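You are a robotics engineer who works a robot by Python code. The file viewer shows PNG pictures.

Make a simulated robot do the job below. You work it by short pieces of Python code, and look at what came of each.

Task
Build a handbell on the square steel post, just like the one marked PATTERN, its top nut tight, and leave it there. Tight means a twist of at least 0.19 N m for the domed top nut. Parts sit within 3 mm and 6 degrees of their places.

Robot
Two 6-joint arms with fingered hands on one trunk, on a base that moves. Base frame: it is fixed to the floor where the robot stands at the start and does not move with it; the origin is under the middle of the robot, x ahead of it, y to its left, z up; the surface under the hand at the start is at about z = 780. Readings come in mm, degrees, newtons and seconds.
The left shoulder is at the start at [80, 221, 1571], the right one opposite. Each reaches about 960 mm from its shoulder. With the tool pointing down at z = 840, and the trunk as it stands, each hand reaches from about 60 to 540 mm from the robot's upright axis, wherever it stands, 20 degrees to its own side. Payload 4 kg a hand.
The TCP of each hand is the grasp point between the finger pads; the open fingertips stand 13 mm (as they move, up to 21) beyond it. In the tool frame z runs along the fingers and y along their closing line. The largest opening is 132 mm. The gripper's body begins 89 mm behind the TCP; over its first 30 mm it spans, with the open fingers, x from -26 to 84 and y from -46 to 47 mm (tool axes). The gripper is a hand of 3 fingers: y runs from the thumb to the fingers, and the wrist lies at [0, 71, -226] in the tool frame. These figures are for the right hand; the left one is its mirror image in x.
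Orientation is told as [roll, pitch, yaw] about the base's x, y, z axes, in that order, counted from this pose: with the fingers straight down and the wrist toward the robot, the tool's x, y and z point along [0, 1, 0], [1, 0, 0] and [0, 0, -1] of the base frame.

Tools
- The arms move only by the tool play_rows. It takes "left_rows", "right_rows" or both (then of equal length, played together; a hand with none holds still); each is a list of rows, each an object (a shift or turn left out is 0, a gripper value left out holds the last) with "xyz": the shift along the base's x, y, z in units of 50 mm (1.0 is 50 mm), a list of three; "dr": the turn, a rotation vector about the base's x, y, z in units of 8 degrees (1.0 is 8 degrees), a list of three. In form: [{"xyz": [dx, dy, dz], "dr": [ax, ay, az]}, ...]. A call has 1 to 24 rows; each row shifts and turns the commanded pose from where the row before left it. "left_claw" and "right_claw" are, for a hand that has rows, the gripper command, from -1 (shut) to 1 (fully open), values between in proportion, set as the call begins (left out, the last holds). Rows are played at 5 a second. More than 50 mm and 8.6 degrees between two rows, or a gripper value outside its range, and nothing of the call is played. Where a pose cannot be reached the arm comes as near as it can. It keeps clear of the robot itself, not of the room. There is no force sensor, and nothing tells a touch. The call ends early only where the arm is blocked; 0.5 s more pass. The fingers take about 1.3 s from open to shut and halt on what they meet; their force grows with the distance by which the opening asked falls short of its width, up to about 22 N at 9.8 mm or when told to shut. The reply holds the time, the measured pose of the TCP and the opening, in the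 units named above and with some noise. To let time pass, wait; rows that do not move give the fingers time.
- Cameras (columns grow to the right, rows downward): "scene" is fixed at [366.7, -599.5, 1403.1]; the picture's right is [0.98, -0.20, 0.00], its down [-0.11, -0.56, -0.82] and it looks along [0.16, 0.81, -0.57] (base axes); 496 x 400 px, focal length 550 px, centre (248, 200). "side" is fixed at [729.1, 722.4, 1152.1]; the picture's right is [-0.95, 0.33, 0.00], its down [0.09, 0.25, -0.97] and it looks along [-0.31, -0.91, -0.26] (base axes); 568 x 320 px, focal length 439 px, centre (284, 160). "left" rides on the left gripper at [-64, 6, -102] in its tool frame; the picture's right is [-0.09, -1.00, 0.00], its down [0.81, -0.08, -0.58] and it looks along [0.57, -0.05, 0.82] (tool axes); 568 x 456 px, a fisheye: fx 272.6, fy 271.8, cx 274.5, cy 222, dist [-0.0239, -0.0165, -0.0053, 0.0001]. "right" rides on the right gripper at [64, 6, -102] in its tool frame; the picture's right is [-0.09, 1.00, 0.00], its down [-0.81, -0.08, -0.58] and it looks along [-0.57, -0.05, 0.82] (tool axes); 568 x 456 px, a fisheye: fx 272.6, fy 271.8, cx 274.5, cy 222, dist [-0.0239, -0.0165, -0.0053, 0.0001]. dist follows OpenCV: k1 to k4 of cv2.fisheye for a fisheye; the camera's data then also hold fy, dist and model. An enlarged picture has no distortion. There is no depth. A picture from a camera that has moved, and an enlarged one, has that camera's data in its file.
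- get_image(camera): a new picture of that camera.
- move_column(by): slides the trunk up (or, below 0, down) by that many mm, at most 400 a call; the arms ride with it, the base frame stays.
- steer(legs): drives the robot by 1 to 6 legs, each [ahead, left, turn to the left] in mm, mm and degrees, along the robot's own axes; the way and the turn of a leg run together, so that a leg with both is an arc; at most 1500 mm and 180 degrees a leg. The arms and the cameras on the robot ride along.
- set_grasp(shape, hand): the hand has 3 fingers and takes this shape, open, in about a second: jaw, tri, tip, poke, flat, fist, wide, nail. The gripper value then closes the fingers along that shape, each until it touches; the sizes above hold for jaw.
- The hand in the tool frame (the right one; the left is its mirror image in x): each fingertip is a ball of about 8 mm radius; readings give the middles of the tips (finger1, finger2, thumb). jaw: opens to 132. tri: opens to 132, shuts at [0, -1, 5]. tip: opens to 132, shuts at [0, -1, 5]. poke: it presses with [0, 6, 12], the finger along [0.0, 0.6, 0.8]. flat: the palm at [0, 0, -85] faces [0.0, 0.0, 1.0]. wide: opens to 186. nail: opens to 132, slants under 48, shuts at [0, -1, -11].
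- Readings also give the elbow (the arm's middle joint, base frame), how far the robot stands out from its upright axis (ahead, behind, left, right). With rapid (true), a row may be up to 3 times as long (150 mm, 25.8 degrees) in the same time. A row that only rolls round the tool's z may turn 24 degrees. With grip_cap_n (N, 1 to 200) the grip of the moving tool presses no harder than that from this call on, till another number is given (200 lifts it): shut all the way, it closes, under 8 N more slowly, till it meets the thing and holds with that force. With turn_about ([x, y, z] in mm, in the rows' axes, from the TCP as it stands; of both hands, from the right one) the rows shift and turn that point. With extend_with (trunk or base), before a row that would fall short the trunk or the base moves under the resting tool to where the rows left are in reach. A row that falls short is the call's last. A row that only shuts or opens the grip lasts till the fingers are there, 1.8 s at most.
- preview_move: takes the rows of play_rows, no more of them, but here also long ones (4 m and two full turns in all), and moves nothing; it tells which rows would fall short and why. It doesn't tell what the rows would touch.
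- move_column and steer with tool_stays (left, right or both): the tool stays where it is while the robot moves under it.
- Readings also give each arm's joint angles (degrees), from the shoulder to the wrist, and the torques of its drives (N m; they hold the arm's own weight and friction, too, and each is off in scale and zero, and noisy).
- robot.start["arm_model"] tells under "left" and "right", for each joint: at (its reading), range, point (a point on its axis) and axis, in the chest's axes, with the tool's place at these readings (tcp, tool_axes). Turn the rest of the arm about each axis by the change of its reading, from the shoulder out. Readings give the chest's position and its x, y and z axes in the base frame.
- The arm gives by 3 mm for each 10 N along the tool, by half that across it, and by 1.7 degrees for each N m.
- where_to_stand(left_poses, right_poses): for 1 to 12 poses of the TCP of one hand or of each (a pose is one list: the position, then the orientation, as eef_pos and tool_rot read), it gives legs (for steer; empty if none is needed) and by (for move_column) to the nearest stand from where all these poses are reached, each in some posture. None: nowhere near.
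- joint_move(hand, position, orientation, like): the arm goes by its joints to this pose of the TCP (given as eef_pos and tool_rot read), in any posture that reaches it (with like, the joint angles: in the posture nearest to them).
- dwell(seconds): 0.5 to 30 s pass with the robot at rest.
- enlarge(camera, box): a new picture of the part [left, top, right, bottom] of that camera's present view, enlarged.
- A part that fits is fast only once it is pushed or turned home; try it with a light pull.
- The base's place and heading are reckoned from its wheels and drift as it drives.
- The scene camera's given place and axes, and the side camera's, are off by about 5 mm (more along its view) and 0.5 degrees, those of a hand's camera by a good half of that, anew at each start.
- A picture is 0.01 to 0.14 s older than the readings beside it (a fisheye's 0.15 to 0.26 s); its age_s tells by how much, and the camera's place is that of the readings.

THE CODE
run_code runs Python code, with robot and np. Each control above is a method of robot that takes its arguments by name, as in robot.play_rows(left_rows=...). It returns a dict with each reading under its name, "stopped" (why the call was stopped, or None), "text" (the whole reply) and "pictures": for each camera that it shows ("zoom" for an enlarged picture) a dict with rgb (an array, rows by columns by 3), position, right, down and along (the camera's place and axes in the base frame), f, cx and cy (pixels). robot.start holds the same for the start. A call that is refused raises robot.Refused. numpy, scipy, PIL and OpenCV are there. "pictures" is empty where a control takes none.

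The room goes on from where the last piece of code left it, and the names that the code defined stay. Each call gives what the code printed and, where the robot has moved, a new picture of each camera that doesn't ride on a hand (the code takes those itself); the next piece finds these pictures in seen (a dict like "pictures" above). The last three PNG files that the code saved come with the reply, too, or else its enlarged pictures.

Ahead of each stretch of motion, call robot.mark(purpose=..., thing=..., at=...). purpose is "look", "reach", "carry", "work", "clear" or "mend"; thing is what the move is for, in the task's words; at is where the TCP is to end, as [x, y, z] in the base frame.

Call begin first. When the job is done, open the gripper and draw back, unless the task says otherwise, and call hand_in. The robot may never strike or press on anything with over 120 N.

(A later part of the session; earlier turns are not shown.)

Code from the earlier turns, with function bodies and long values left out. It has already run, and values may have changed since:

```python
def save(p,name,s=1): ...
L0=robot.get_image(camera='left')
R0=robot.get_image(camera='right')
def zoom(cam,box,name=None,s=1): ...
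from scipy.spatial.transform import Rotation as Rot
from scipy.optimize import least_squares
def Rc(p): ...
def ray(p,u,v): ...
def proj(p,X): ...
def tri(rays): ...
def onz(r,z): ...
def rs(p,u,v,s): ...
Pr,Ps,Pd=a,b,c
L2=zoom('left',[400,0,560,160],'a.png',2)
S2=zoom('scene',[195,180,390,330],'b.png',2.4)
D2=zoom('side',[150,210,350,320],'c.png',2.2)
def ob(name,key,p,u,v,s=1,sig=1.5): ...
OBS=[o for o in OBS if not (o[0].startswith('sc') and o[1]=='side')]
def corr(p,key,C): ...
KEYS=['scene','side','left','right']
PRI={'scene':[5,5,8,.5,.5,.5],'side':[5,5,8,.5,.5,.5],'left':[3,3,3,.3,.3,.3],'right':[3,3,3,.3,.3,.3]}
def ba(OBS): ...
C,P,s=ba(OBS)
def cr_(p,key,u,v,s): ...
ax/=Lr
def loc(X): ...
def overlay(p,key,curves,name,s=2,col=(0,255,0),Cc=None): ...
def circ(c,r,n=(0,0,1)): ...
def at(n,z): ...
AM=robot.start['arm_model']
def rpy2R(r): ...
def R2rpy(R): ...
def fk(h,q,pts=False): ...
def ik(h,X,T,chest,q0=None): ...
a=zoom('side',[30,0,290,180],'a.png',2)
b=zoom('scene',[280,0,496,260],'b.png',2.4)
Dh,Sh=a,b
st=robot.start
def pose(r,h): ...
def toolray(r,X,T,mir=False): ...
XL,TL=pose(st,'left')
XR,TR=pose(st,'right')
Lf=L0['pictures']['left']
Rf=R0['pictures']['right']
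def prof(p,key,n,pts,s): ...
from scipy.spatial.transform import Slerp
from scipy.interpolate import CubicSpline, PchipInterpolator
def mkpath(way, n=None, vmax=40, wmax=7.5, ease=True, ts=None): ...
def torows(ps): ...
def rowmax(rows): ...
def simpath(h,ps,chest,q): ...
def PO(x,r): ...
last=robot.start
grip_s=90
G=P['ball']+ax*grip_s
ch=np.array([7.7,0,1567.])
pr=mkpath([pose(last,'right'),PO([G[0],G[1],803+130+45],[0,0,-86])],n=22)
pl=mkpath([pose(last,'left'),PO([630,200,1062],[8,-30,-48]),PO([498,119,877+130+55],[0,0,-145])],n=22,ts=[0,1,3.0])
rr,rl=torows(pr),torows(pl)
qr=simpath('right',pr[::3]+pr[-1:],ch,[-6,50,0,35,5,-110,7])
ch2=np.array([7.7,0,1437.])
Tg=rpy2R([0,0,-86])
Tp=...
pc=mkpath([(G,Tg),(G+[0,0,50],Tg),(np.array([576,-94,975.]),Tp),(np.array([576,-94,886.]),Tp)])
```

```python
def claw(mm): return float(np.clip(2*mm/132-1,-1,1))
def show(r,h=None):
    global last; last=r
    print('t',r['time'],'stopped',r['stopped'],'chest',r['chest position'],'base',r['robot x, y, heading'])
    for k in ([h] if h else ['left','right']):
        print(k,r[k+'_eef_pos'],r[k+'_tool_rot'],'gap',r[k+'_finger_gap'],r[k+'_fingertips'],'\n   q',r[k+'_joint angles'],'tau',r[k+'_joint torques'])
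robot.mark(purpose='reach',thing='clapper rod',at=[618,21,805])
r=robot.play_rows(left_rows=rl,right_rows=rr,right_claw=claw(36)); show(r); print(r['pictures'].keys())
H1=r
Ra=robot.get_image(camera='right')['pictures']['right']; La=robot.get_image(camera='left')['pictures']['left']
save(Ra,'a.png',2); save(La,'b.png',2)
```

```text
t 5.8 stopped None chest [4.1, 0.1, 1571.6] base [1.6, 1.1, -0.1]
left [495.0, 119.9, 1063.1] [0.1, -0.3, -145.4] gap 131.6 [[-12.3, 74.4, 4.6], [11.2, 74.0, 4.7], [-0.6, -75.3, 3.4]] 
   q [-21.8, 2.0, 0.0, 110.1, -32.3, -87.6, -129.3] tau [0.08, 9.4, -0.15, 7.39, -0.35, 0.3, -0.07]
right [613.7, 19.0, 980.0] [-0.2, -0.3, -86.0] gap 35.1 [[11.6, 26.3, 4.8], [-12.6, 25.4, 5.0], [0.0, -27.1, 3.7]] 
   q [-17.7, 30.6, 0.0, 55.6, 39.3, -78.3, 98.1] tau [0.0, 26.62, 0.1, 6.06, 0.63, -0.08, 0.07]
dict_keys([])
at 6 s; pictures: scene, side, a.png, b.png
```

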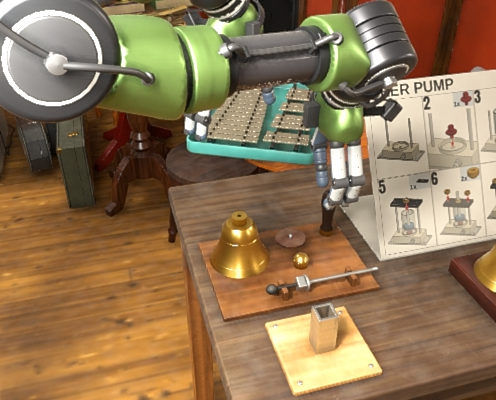

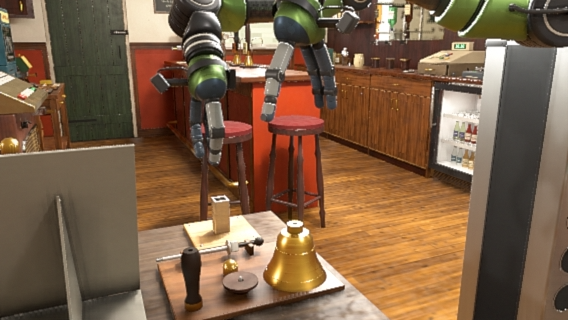

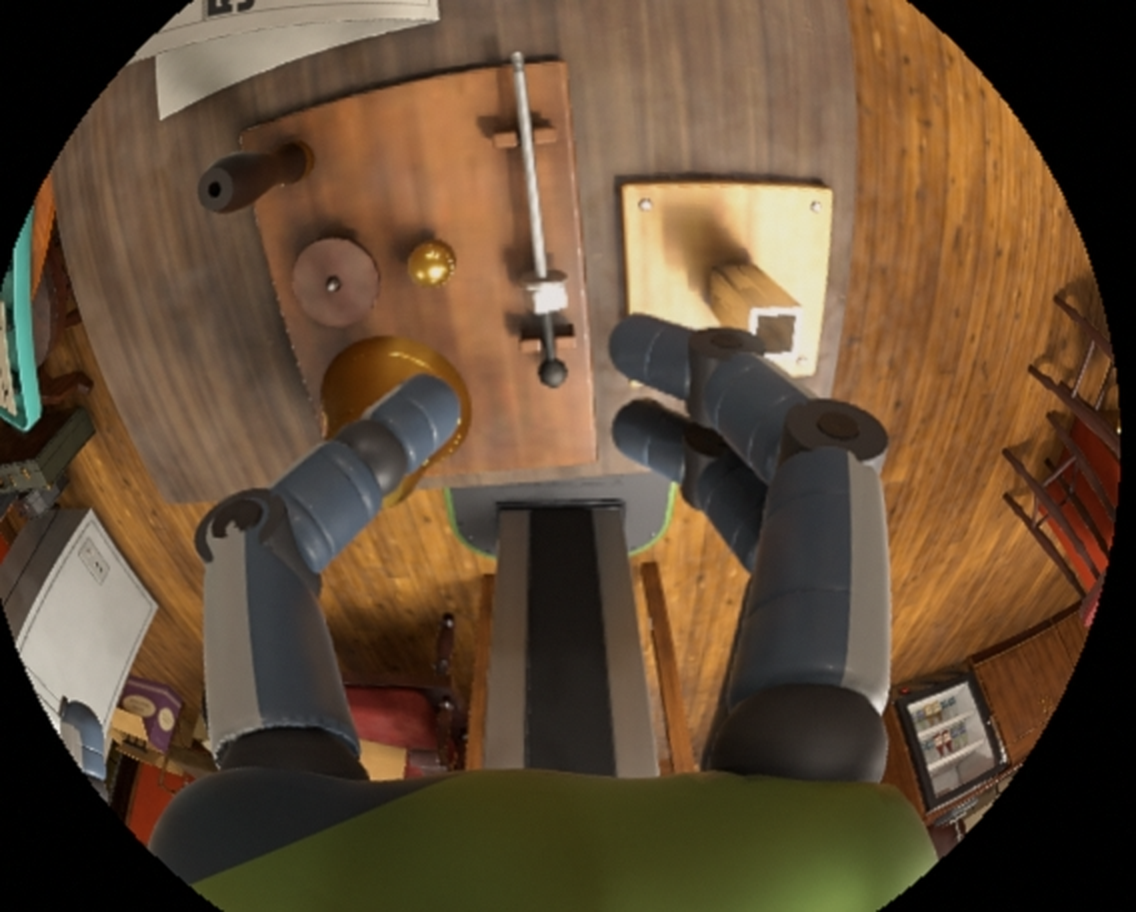

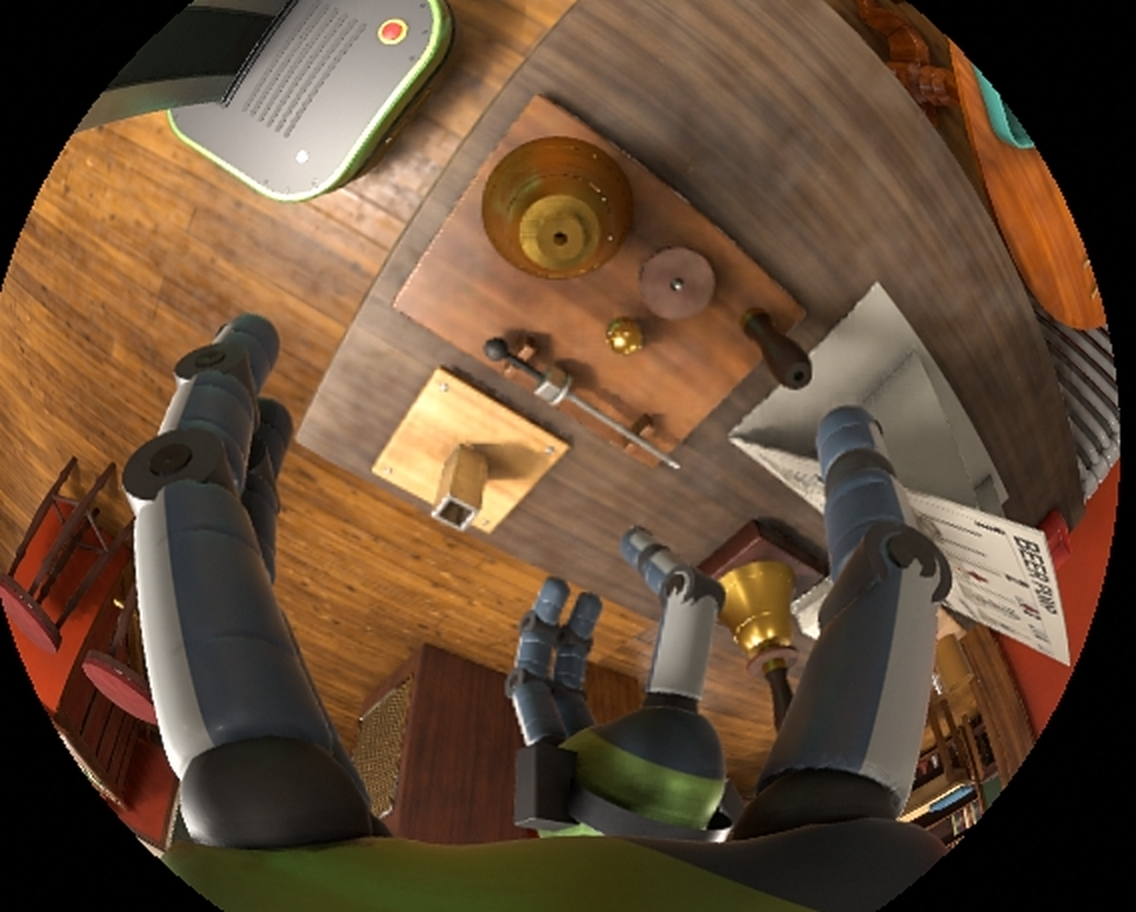

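```python
R3=zoom('right',[240,20,420,200],'a.png',2)
R4=zoom('right',[90,20,290,220],'b.png',2)
L3=zoom('left',[200,95,415,275],'c.png',2)
```

```text
at 6 s; pictures: a.png, b.png, c.png
```

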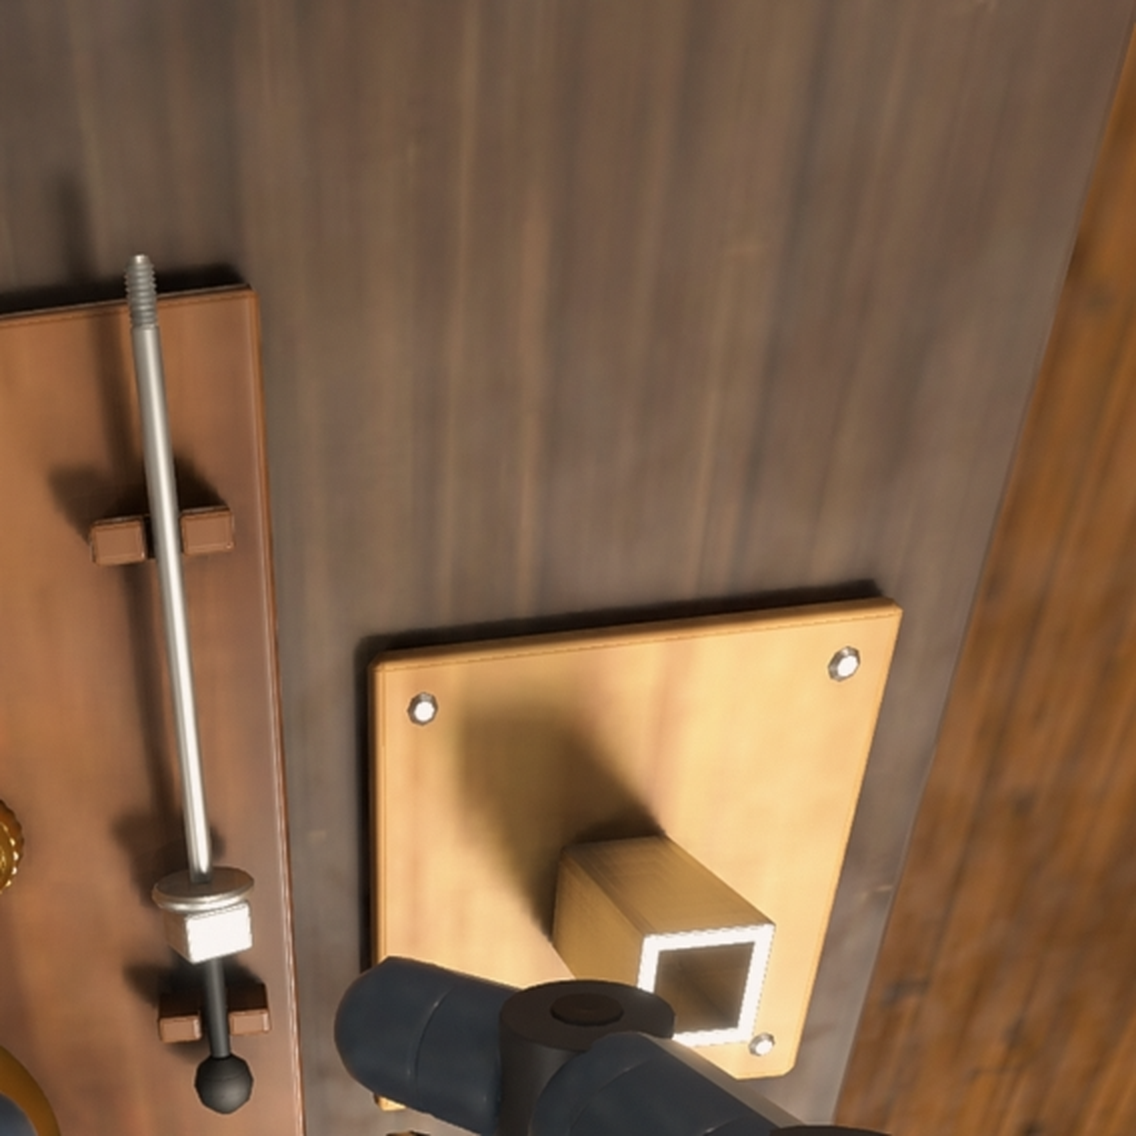

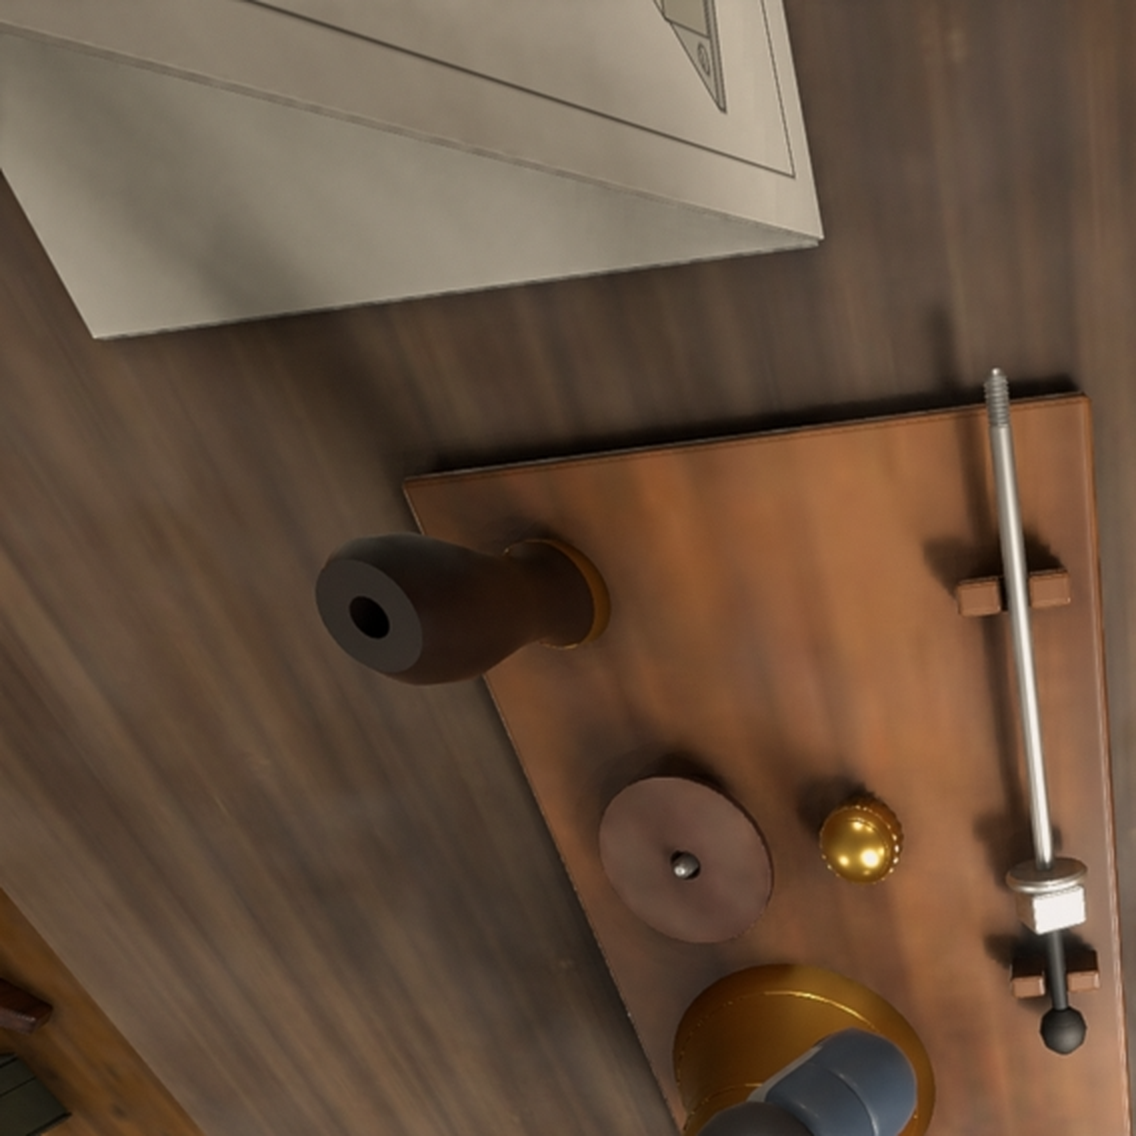

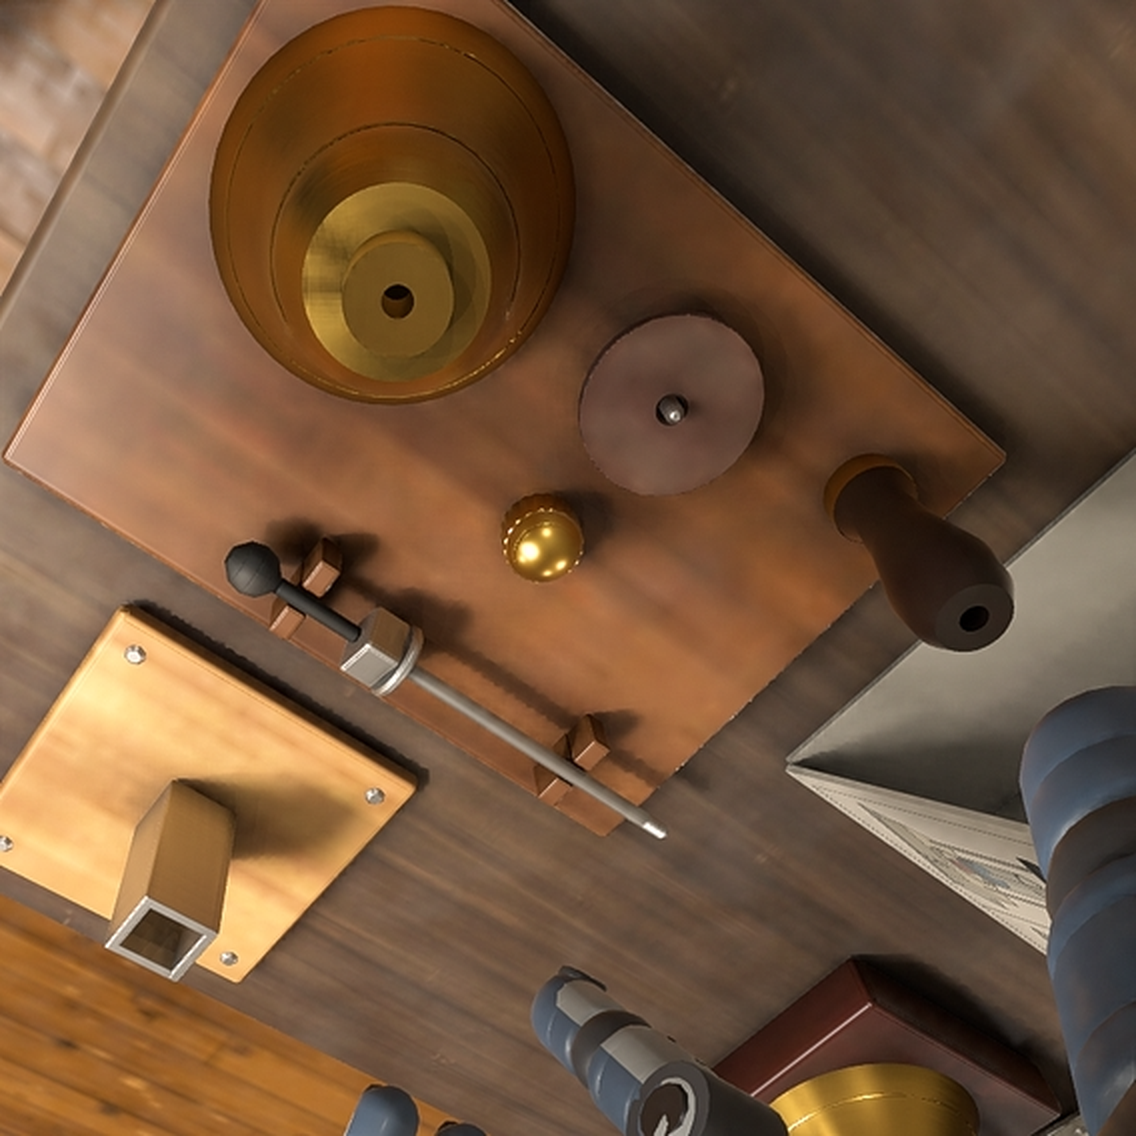

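```python
for n,u,v,sg in [('sc1',424,710,1.5),('sc2',846,665,1.5),('sc3',764,1045,1.5),('pc1',643,936,2),('pc2',775,924,2),('pc3',751,1041,2),('ball',224,1083,2),('thr',145,328,2),('tip',140,256,3)]: ob(n,'right',R3,u,v,2,sg)
for n,u,v,sg in [('handle',369,617,1.5),('disc',685,865,1.5),('peg',679,872,3),('nut',862,843,3)]: ob(n,'right',R4,u,v,2,sg)
for n,u,v,sg in [('bell',398,301,1.5),('handle',974,618,1.5),('disc',672,410,1.5),('peg',675,416,3),('nut',542,543,3),('ball',253,569,2),('tip',665,836,3),('sc0',134,656,1.5),('sc1',375,798,1.5),('sc2',229,961,1.5),('sc3',3,845,3),('pc0',147,894,2),('pc1',218,934,2),('pc2',176,982,2),('pc3',105,945,2)]: ob(n,'left',L3,u,v,2,sg)
C,P,s=ba(OBS)
print(C); print(np.sqrt(np.mean(s.fun[24:]**2)))
for n in P: print(n,P[n])
res=s.fun[24:].reshape(-1,2)
print([(o[0],o[1],r_.round(1)) for o,r_ in zip(OBS,res) if np.abs(r_).max()>1.5])
a=zoom('left',[330,250,430,380],'a.png',1.6)
```

```text
{'scene': array([ 3.66,  0.61,  5.63, -0.49, -0.07,  0.08]), 'side': array([ 5.55,  2.5 ,  2.24, -0.28,  0.31,  0.02]), 'left': array([-1.74, -2.65,  7.55, -0.1 , -0.31,  0.4 ]), 'right': array([ 4.26, -0.18, -0.46,  0.26, -0.15,  0.3 ])}
0.40998413380166154
ball [532.    14.14 801.76]
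bell [500.87 117.99 874.45]
disc [594.82 135.7  802.41]
handle [668.61 156.67 873.55]
nut [598.18  78.56 796.8 ]
pc0 [565.34 -80.98 852.2 ]
pc1 [593.43 -79.03 852.34]
pc2 [ 595.58 -107.27  852.53]
pc3 [ 567.57 -109.62  852.32]
peg [594.84 135.63 808.43]
sc0 [524.25 -46.33 786.18]
sc1 [628.3  -37.93 786.19]
sc2 [ 636.75 -141.4   786.34]
sc3 [ 533.07 -149.87  785.95]
thr [702.43  27.56 802.32]
tip [713.35  28.21 802.18]
[]
at 6 s; pictures: a.png
```

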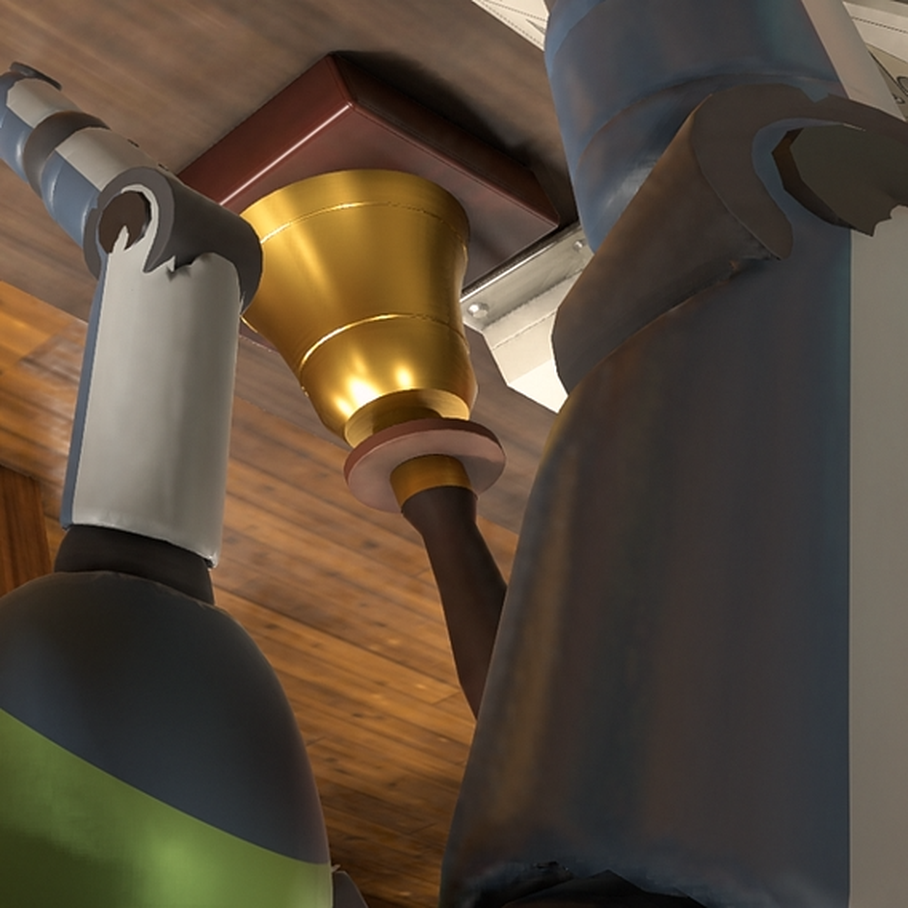

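```python
def tipcurves(r,h,p,key):
    X,T=pose(r,h); o=corr(p,key,C)['position']; out=[]
    for t in r[h+'_fingertips']:
        c=X+T@np.array(t); out.append(circ(c,8,c-o)); out.append([c])
    return out
R5=zoom('right',[180,130,380,270]); overlay(R5,'right',tipcurves(last,'right',R5,'right'),'a.png',2)
L5=zoom('left',[80,130,470,300]); overlay(L5,'left',tipcurves(last,'left',L5,'left'),'b.png',2)
```

```text
at 6 s; pictures: a.png, b.png
```

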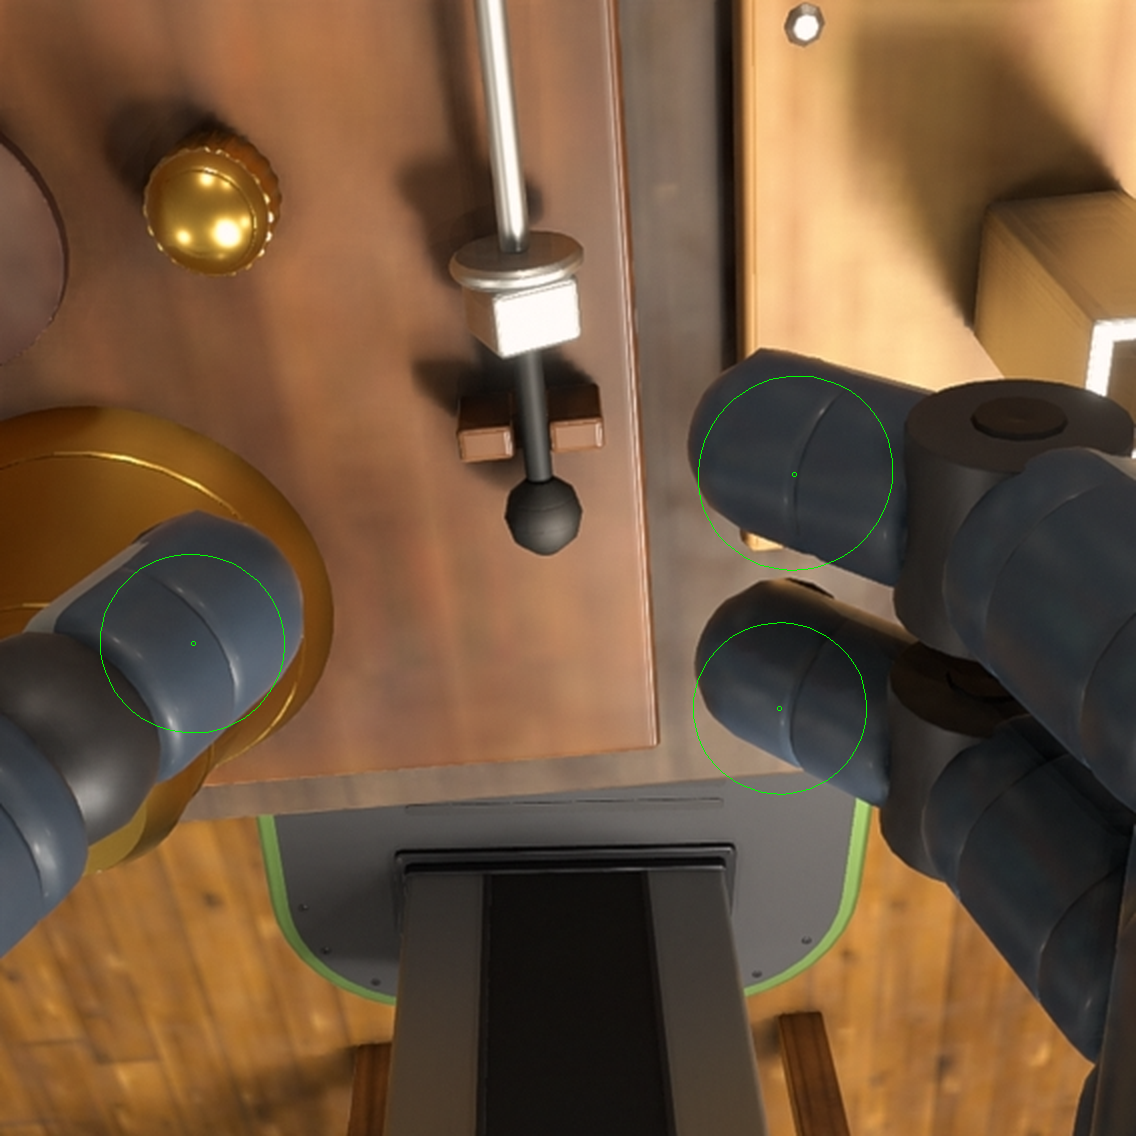

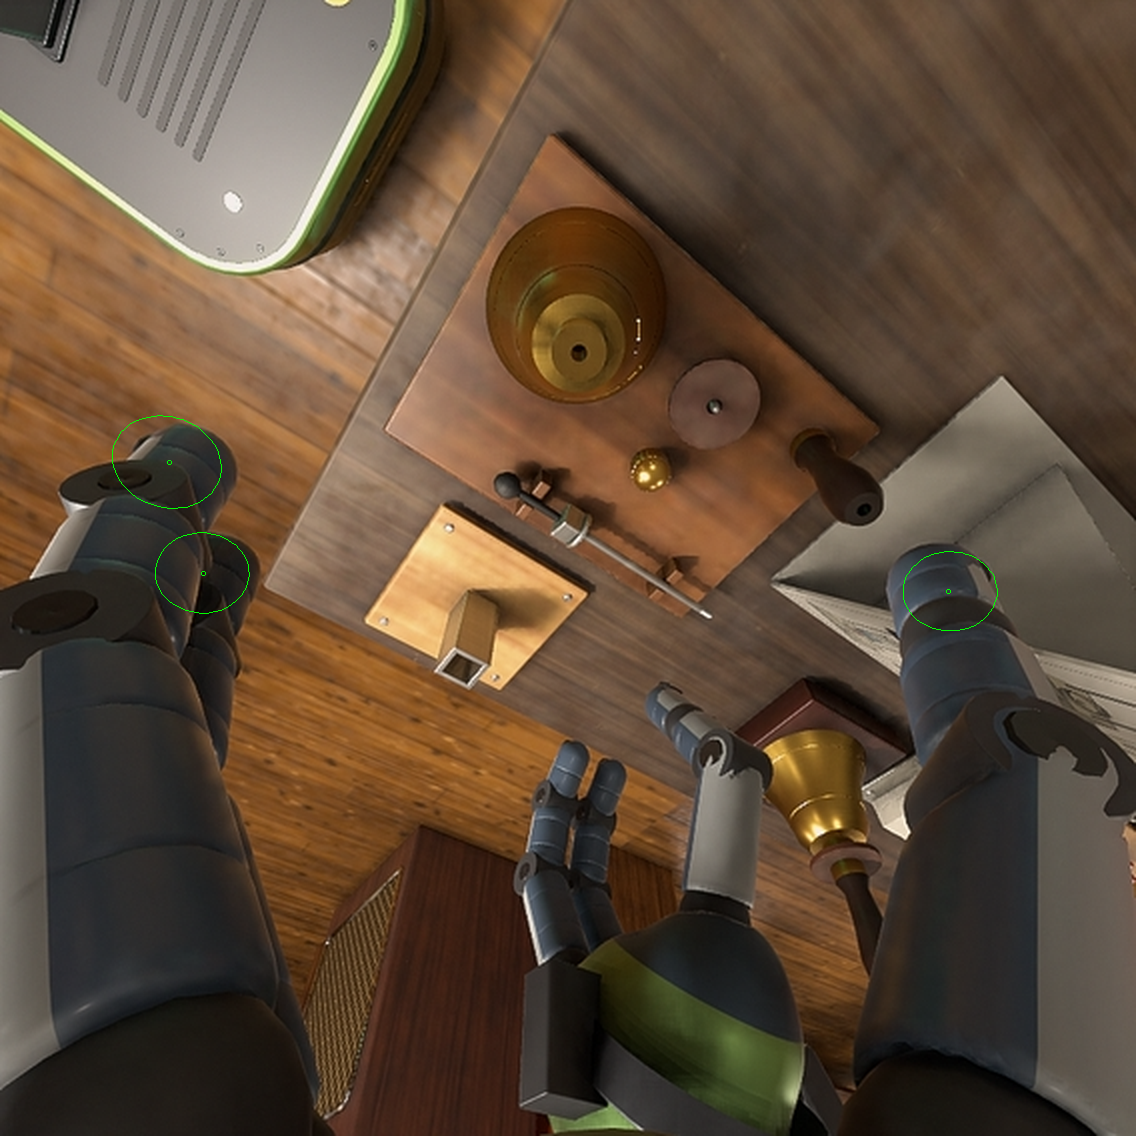

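```python
robot.mark(purpose='reach',thing='clapper rod',at=[620,21,806])
r=robot.move_column(by=-130); show(r)
R6=zoom('right',[170,40,400,270],'a.png',2)
L6=zoom('left',[170,80,420,330],'b.png',2)
R7=zoom('right',[330,150,510,330],'c.png',2)
```

```text
t 8.1 stopped None chest [3.7, 1.7, 1442.7] base [1.6, 1.1, -0.1]
left [495.8, 118.4, 934.7] [0.1, -0.3, -145.4] gap 131.6 [[-12.3, 74.4, 4.6], [11.2, 74.0, 4.7], [-0.6, -75.3, 3.4]] 
   q [-21.9, 2.0, 0.0, 110.1, -32.4, -87.7, -129.2] tau [1.33, 10.26, -0.39, 6.57, -0.28, 0.44, -0.06]
right [612.2, 19.2, 849.2] [-0.2, -0.3, -86.0] gap 35.1 [[11.6, 26.3, 4.8], [-12.6, 25.4, 5.0], [0.0, -27.1, 3.7]] 
   q [-17.7, 30.5, 0.0, 55.8, 39.3, -78.4, 98.2] tau [-0.29, 28.01, -0.26, 6.08, 0.67, 0.1, 0.08]
at 8 s; pictures: scene, side, a.png, b.png, c.png
```

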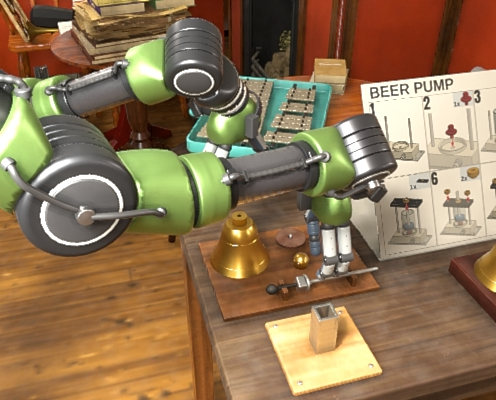

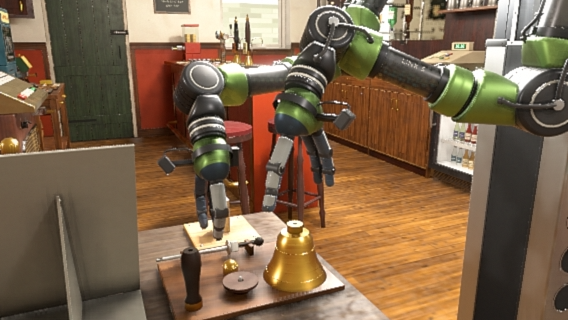

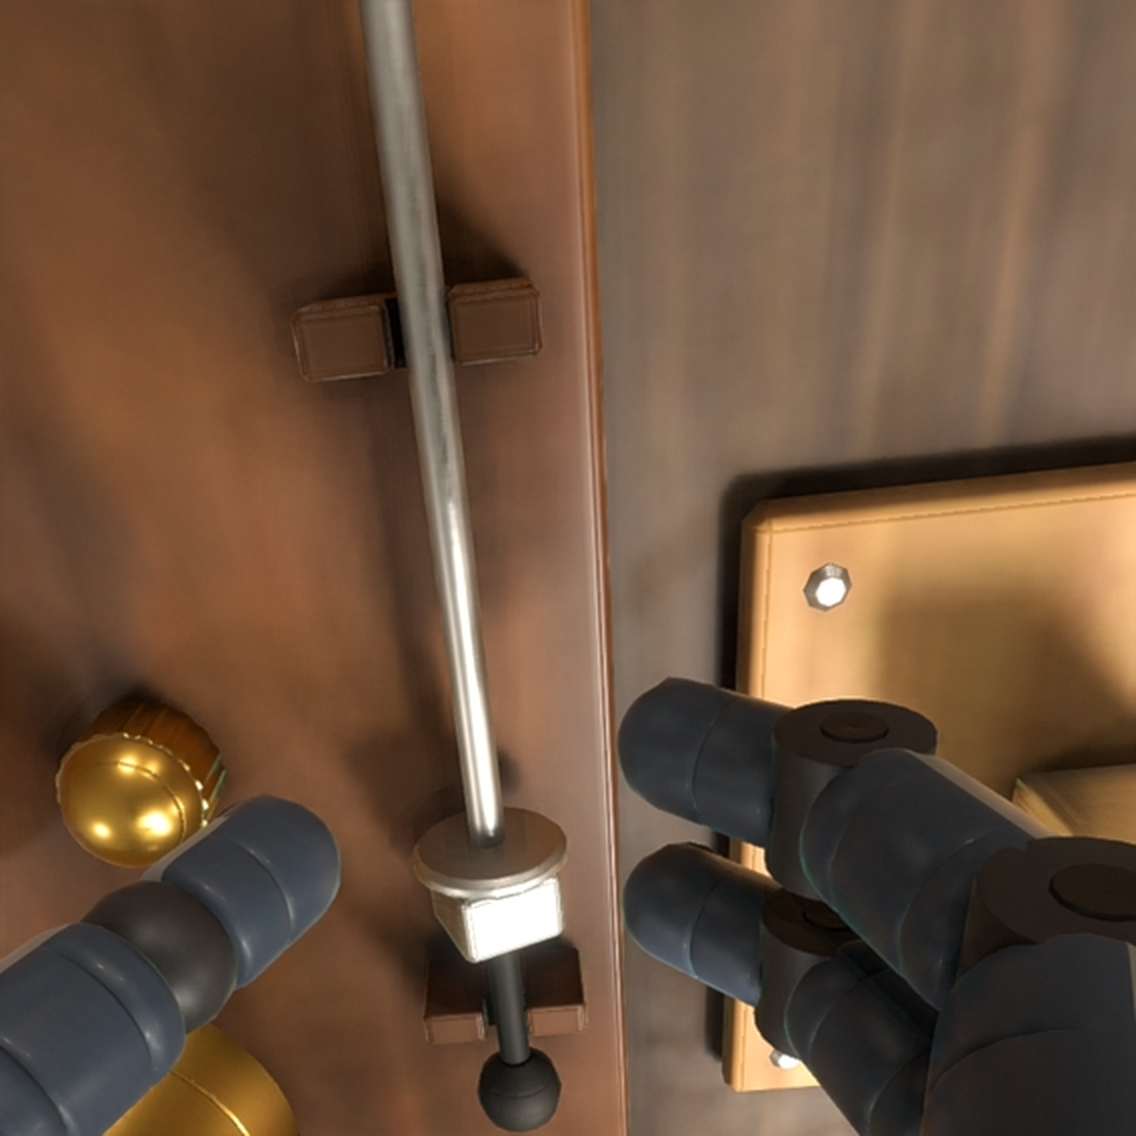

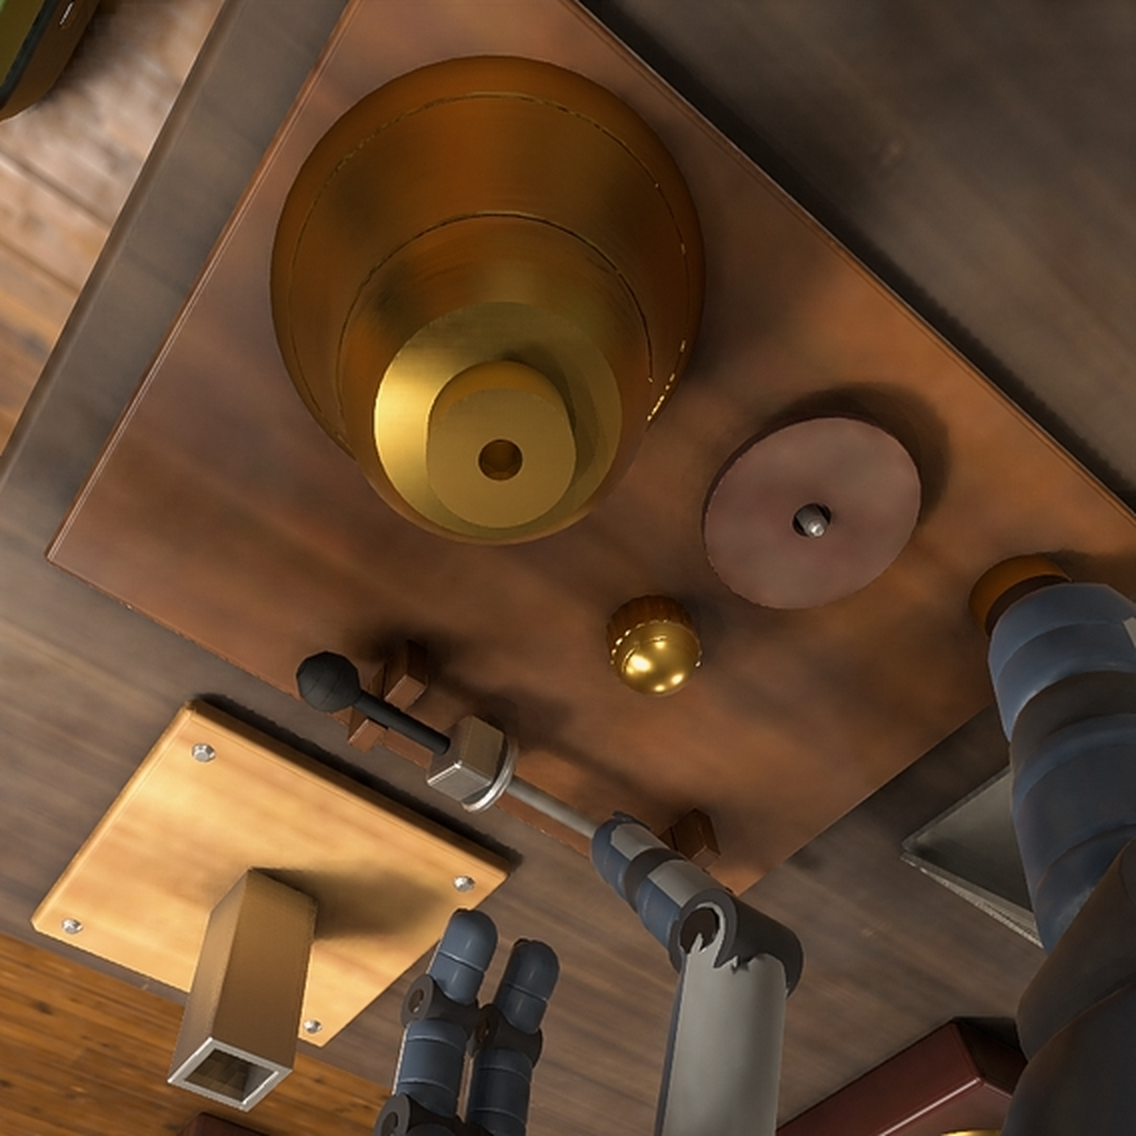

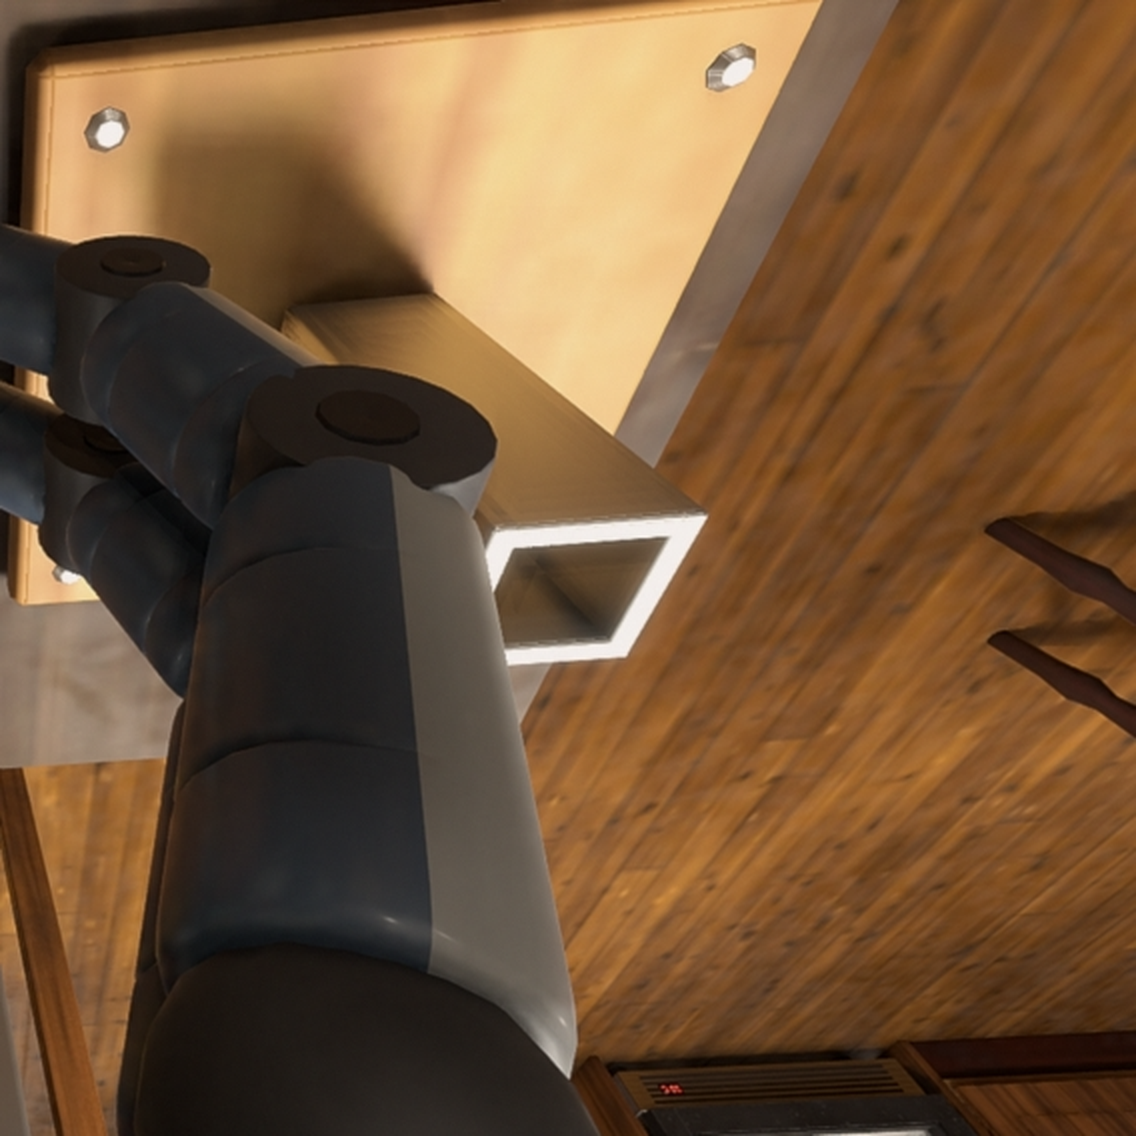

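```python
for p in (R3,R4,R5,Ra,R6,R7): print(p['position'],p['along'])
for r_,p in ((st,Pr),(H1,R3),(last,R6)):
    X,T=pose(r_,'right'); print(T.T@(p['position']-X), np.round(T.T@p['along'],4))
for r_,p in ((st,L2),(H1,L3),(last,L6)):
    X,T=pose(r_,'left'); print(T.T@(p['position']-X), np.round(T.T@p['along'],4))
for n,u,v,sg in [('sc1',829,590,1.5),('ball',519,1090,2.5)]: ob(n,'right',R6,u,v,2,sg)
for n,u,v,sg in [('sc1',110,133,1.5),('sc2',737,71,1.5),('pc1',495,531,3),('pc2',707,515,3),('pc3',625,657,3)]: ob(n,'right',R7,u,v,2,sg)
for n,u,v,sg in [('bell',500,459,1.5),('disc',812,521,1.5),('peg',817,529,3),('ball',329,682,2),('sc0',203,754,1.5),('sc1',464,885,1.5),('sc2',312,1028,1.5),('sc3',71,927,1.5),('pc0',213,1038,2),('pc1',292,1068,2),('pc2',246,1111,2),('pc3',166,1081,2)]: ob(n,'left',L6,u,v,2,sg)
def pk(o): return (o[1],)+tuple(np.round(o[2]['position'],1))
def ba(OBS,ps=0.7,pa=0.12,P0=None):
    names=sorted(set(o[0] for o in OBS))
    X0=np.array([tri([ray(o[2],o[3],o[4]) for o in OBS if o[0]==n])[0] for n in names])
    poses=sorted(set(pk(o) for o in OBS if o[1] in('left','right'))); m=24+6*len(poses)
    def un(x): return {k:x[6*i:6*i+6] for i,k in enumerate(KEYS)},{k:x[24+6*i:30+6*i] for i,k in enumerate(poses)},dict(zip(names,x[m:].reshape(-1,3)))
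    grp={}
    for o in OBS: grp.setdefault(id(o[2]),[]).append(o)
    def f(x):
        C,E,P=un(x); r=[C[k]/PRI[k] for k in KEYS]+[E[k]/([ps]*3+[pa]*3) for k in poses]
        for g in grp.values():
            k=g[0][1]; q=corr(g[0][2],k,{k:C[k]+E.get(pk(g[0]),0)})
            r.append(((proj(q,np.array([P[o[0]] for o in g]))-np.array([[o[3],o[4]] for o in g]))/np.array([[o[5]] for o in g])).ravel())
        return np.concatenate(r)
    s=least_squares(f,np.r_[np.zeros(m),X0.ravel()])
    C,E,P=un(s.x); print('rms',np.sqrt(np.mean(s.fun[m:]**2)),'max',np.abs(s.fun[m:]).max()); return C,E,P
C,E,P=ba(OBS)
for k in C: print(k,C[k])
for k in E: print(k[0],np.array(k[1:]),E[k])
for n in P: print(n,P[n])
```

```text
[ 679.7   19.1 1081.5] [-0.57  0.01 -0.82]
[ 679.7   19.1 1081.5] [-0.57  0.01 -0.82]
[ 679.7   19.1 1081.5] [-0.57  0.01 -0.82]
[ 679.7   19.1 1081.5] [-0.57  0.01 -0.82]
[677.5  18.6 952.4] [-0.57  0.01 -0.82]
[677.5  18.6 952.4] [-0.57  0.01 -0.82]
[  64.7     6.54 -101.82] [-0.57 -0.05  0.82]
[  65.49    5.04 -101.7 ] [-0.57 -0.05  0.82]
[  64.74    5.69 -103.4 ] [-0.57 -0.05  0.82]
[ -62.92    4.01 -102.97] [ 0.57 -0.05  0.82]
[ -63.84    7.76 -102.87] [ 0.57 -0.06  0.82]
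[ -65.86    6.97 -100.98] [ 0.57 -0.06  0.82]
rms 0.40097207983602084 max 1.2831050311154968
scene [-0.1  -1.94  4.26 -0.45 -0.27 -0.16]
side [ 2.64  0.79 -0.03 -0.28 -0.    0.02]
left [-2.71 -1.65  4.53 -0.1  -0.18  0.15]
right [ 3.45  0.51 -1.94  0.35  0.02  0.06]
left [ 452.7  168.5 1165.9] [ 0.61 -0.25  0.33 -0.08 -0.07 -0.04]
left [ 453.   169.1 1035.6] [-0.45  0.12 -0.22  0.03 -0.    0.01]
left [ 683.9  157.4 1145.5] [-0.31  0.05  0.14  0.04  0.05  0.06]
right [ 674.7  -79.5 1153.4] [-0.29  0.08 -0.28  0.01  0.06  0.04]
right [677.5  18.6 952.4] [ 0.01 -0.49 -0.11 -0.02  0.    0.03]
right [ 679.7   19.1 1081.5] [ 0.46  0.45  0.28  0.07 -0.06 -0.05]
ball [530.83  14.83 803.53]
bell [500.18 118.96 876.28]
disc [594.41 136.15 804.11]
handle [668.49 156.77 875.2 ]
nut [597.43  78.97 798.42]
pc0 [563.87 -80.45 854.11]
pc1 [591.88 -78.69 854.07]
pc2 [ 593.88 -106.91  854.17]
pc3 [ 565.8  -109.16  854.09]
peg [594.29 136.12 809.96]
sc0 [522.71 -45.61 787.83]
sc1 [626.91 -37.74 787.68]
sc2 [ 634.81 -141.52  787.77]
sc3 [ 530.81 -149.5   787.47]
thr [701.58  27.41 803.79]
tip [712.5   28.01 803.66]
at 8 s; pictures: none, as the robot has not moved
```

```python
CAMT={'right':np.array([64,6,-102.]),'left':np.array([-64,6,-102.])}
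def cur(h,r=None):
    r=r or last
    X,T=pose(r,h); p=robot.get_image(camera=h)['pictures'][h]
    return (X+p['position']-T@CAMT[h])/2,T
def go(h,way,n=None,cl=None,start=None,vmax=40,wmax=7.5,ts=None,quiet=False,**kw):
    ps=mkpath([start or cur(h)]+way,n=n,vmax=vmax,wmax=wmax,ts=ts); rows=torows(ps)
    a={h+'_rows':rows}; 
    if cl is not None: a[h+'_claw']=cl
    r=robot.play_rows(**a,**kw)
    if not quiet: print(rowmax(rows))
    show(r,h)
    if r['stopped']: print(r['text'])
    return r
Z={'xyz':[0,0,0],'dr':[0,0,0]}
def grip(h,cl,n=1,**kw):
    r=robot.play_rows(**{h+'_rows':[Z]*n,h+'_claw':cl},**kw); show(r,h); return r
print(cur('right')[0])
robot.mark(purpose='reach',thing='clapper rod',at=[620.6,20.7,807.6])
r=go('right',[PO([620.6,20.7,807.6],[0,0,-85.85])],n=6,start=(np.array([613.4,19.5,850.]),pose(last,'right')[1]))
print(cur('right')[0])
R8=zoom('right',[180,110,380,310],'a.png',2)
S3=zoom('scene',[280,235,380,315],'b.png',2)
D3=zoom('side',[160,210,270,275],'c.png',2)
```

```text
[612.56  19.38 849.9 ]
(np.float64(10.516907962249261), np.float64(0.09550770531553232), 6)
t 9.7 stopped None chest [4.1, 1.7, 1442.7] base [1.6, 1.1, -0.1]
right [621.1, 22.1, 808.2] [-0.2, 0.1, -85.9] gap 35.1 [[11.6, 26.3, 4.8], [-12.6, 25.4, 5.0], [0.0, -27.1, 3.7]] 
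   q [-17.5, 35.5, 0.0, 39.7, 41.8, -70.2, 90.5] tau [0.21, 29.01, -0.28, 5.37, 0.85, 0.05, -0.03]
[621.48  22.48 807.92]
at 10 s; pictures: scene, side, a.png, b.png, c.png
```

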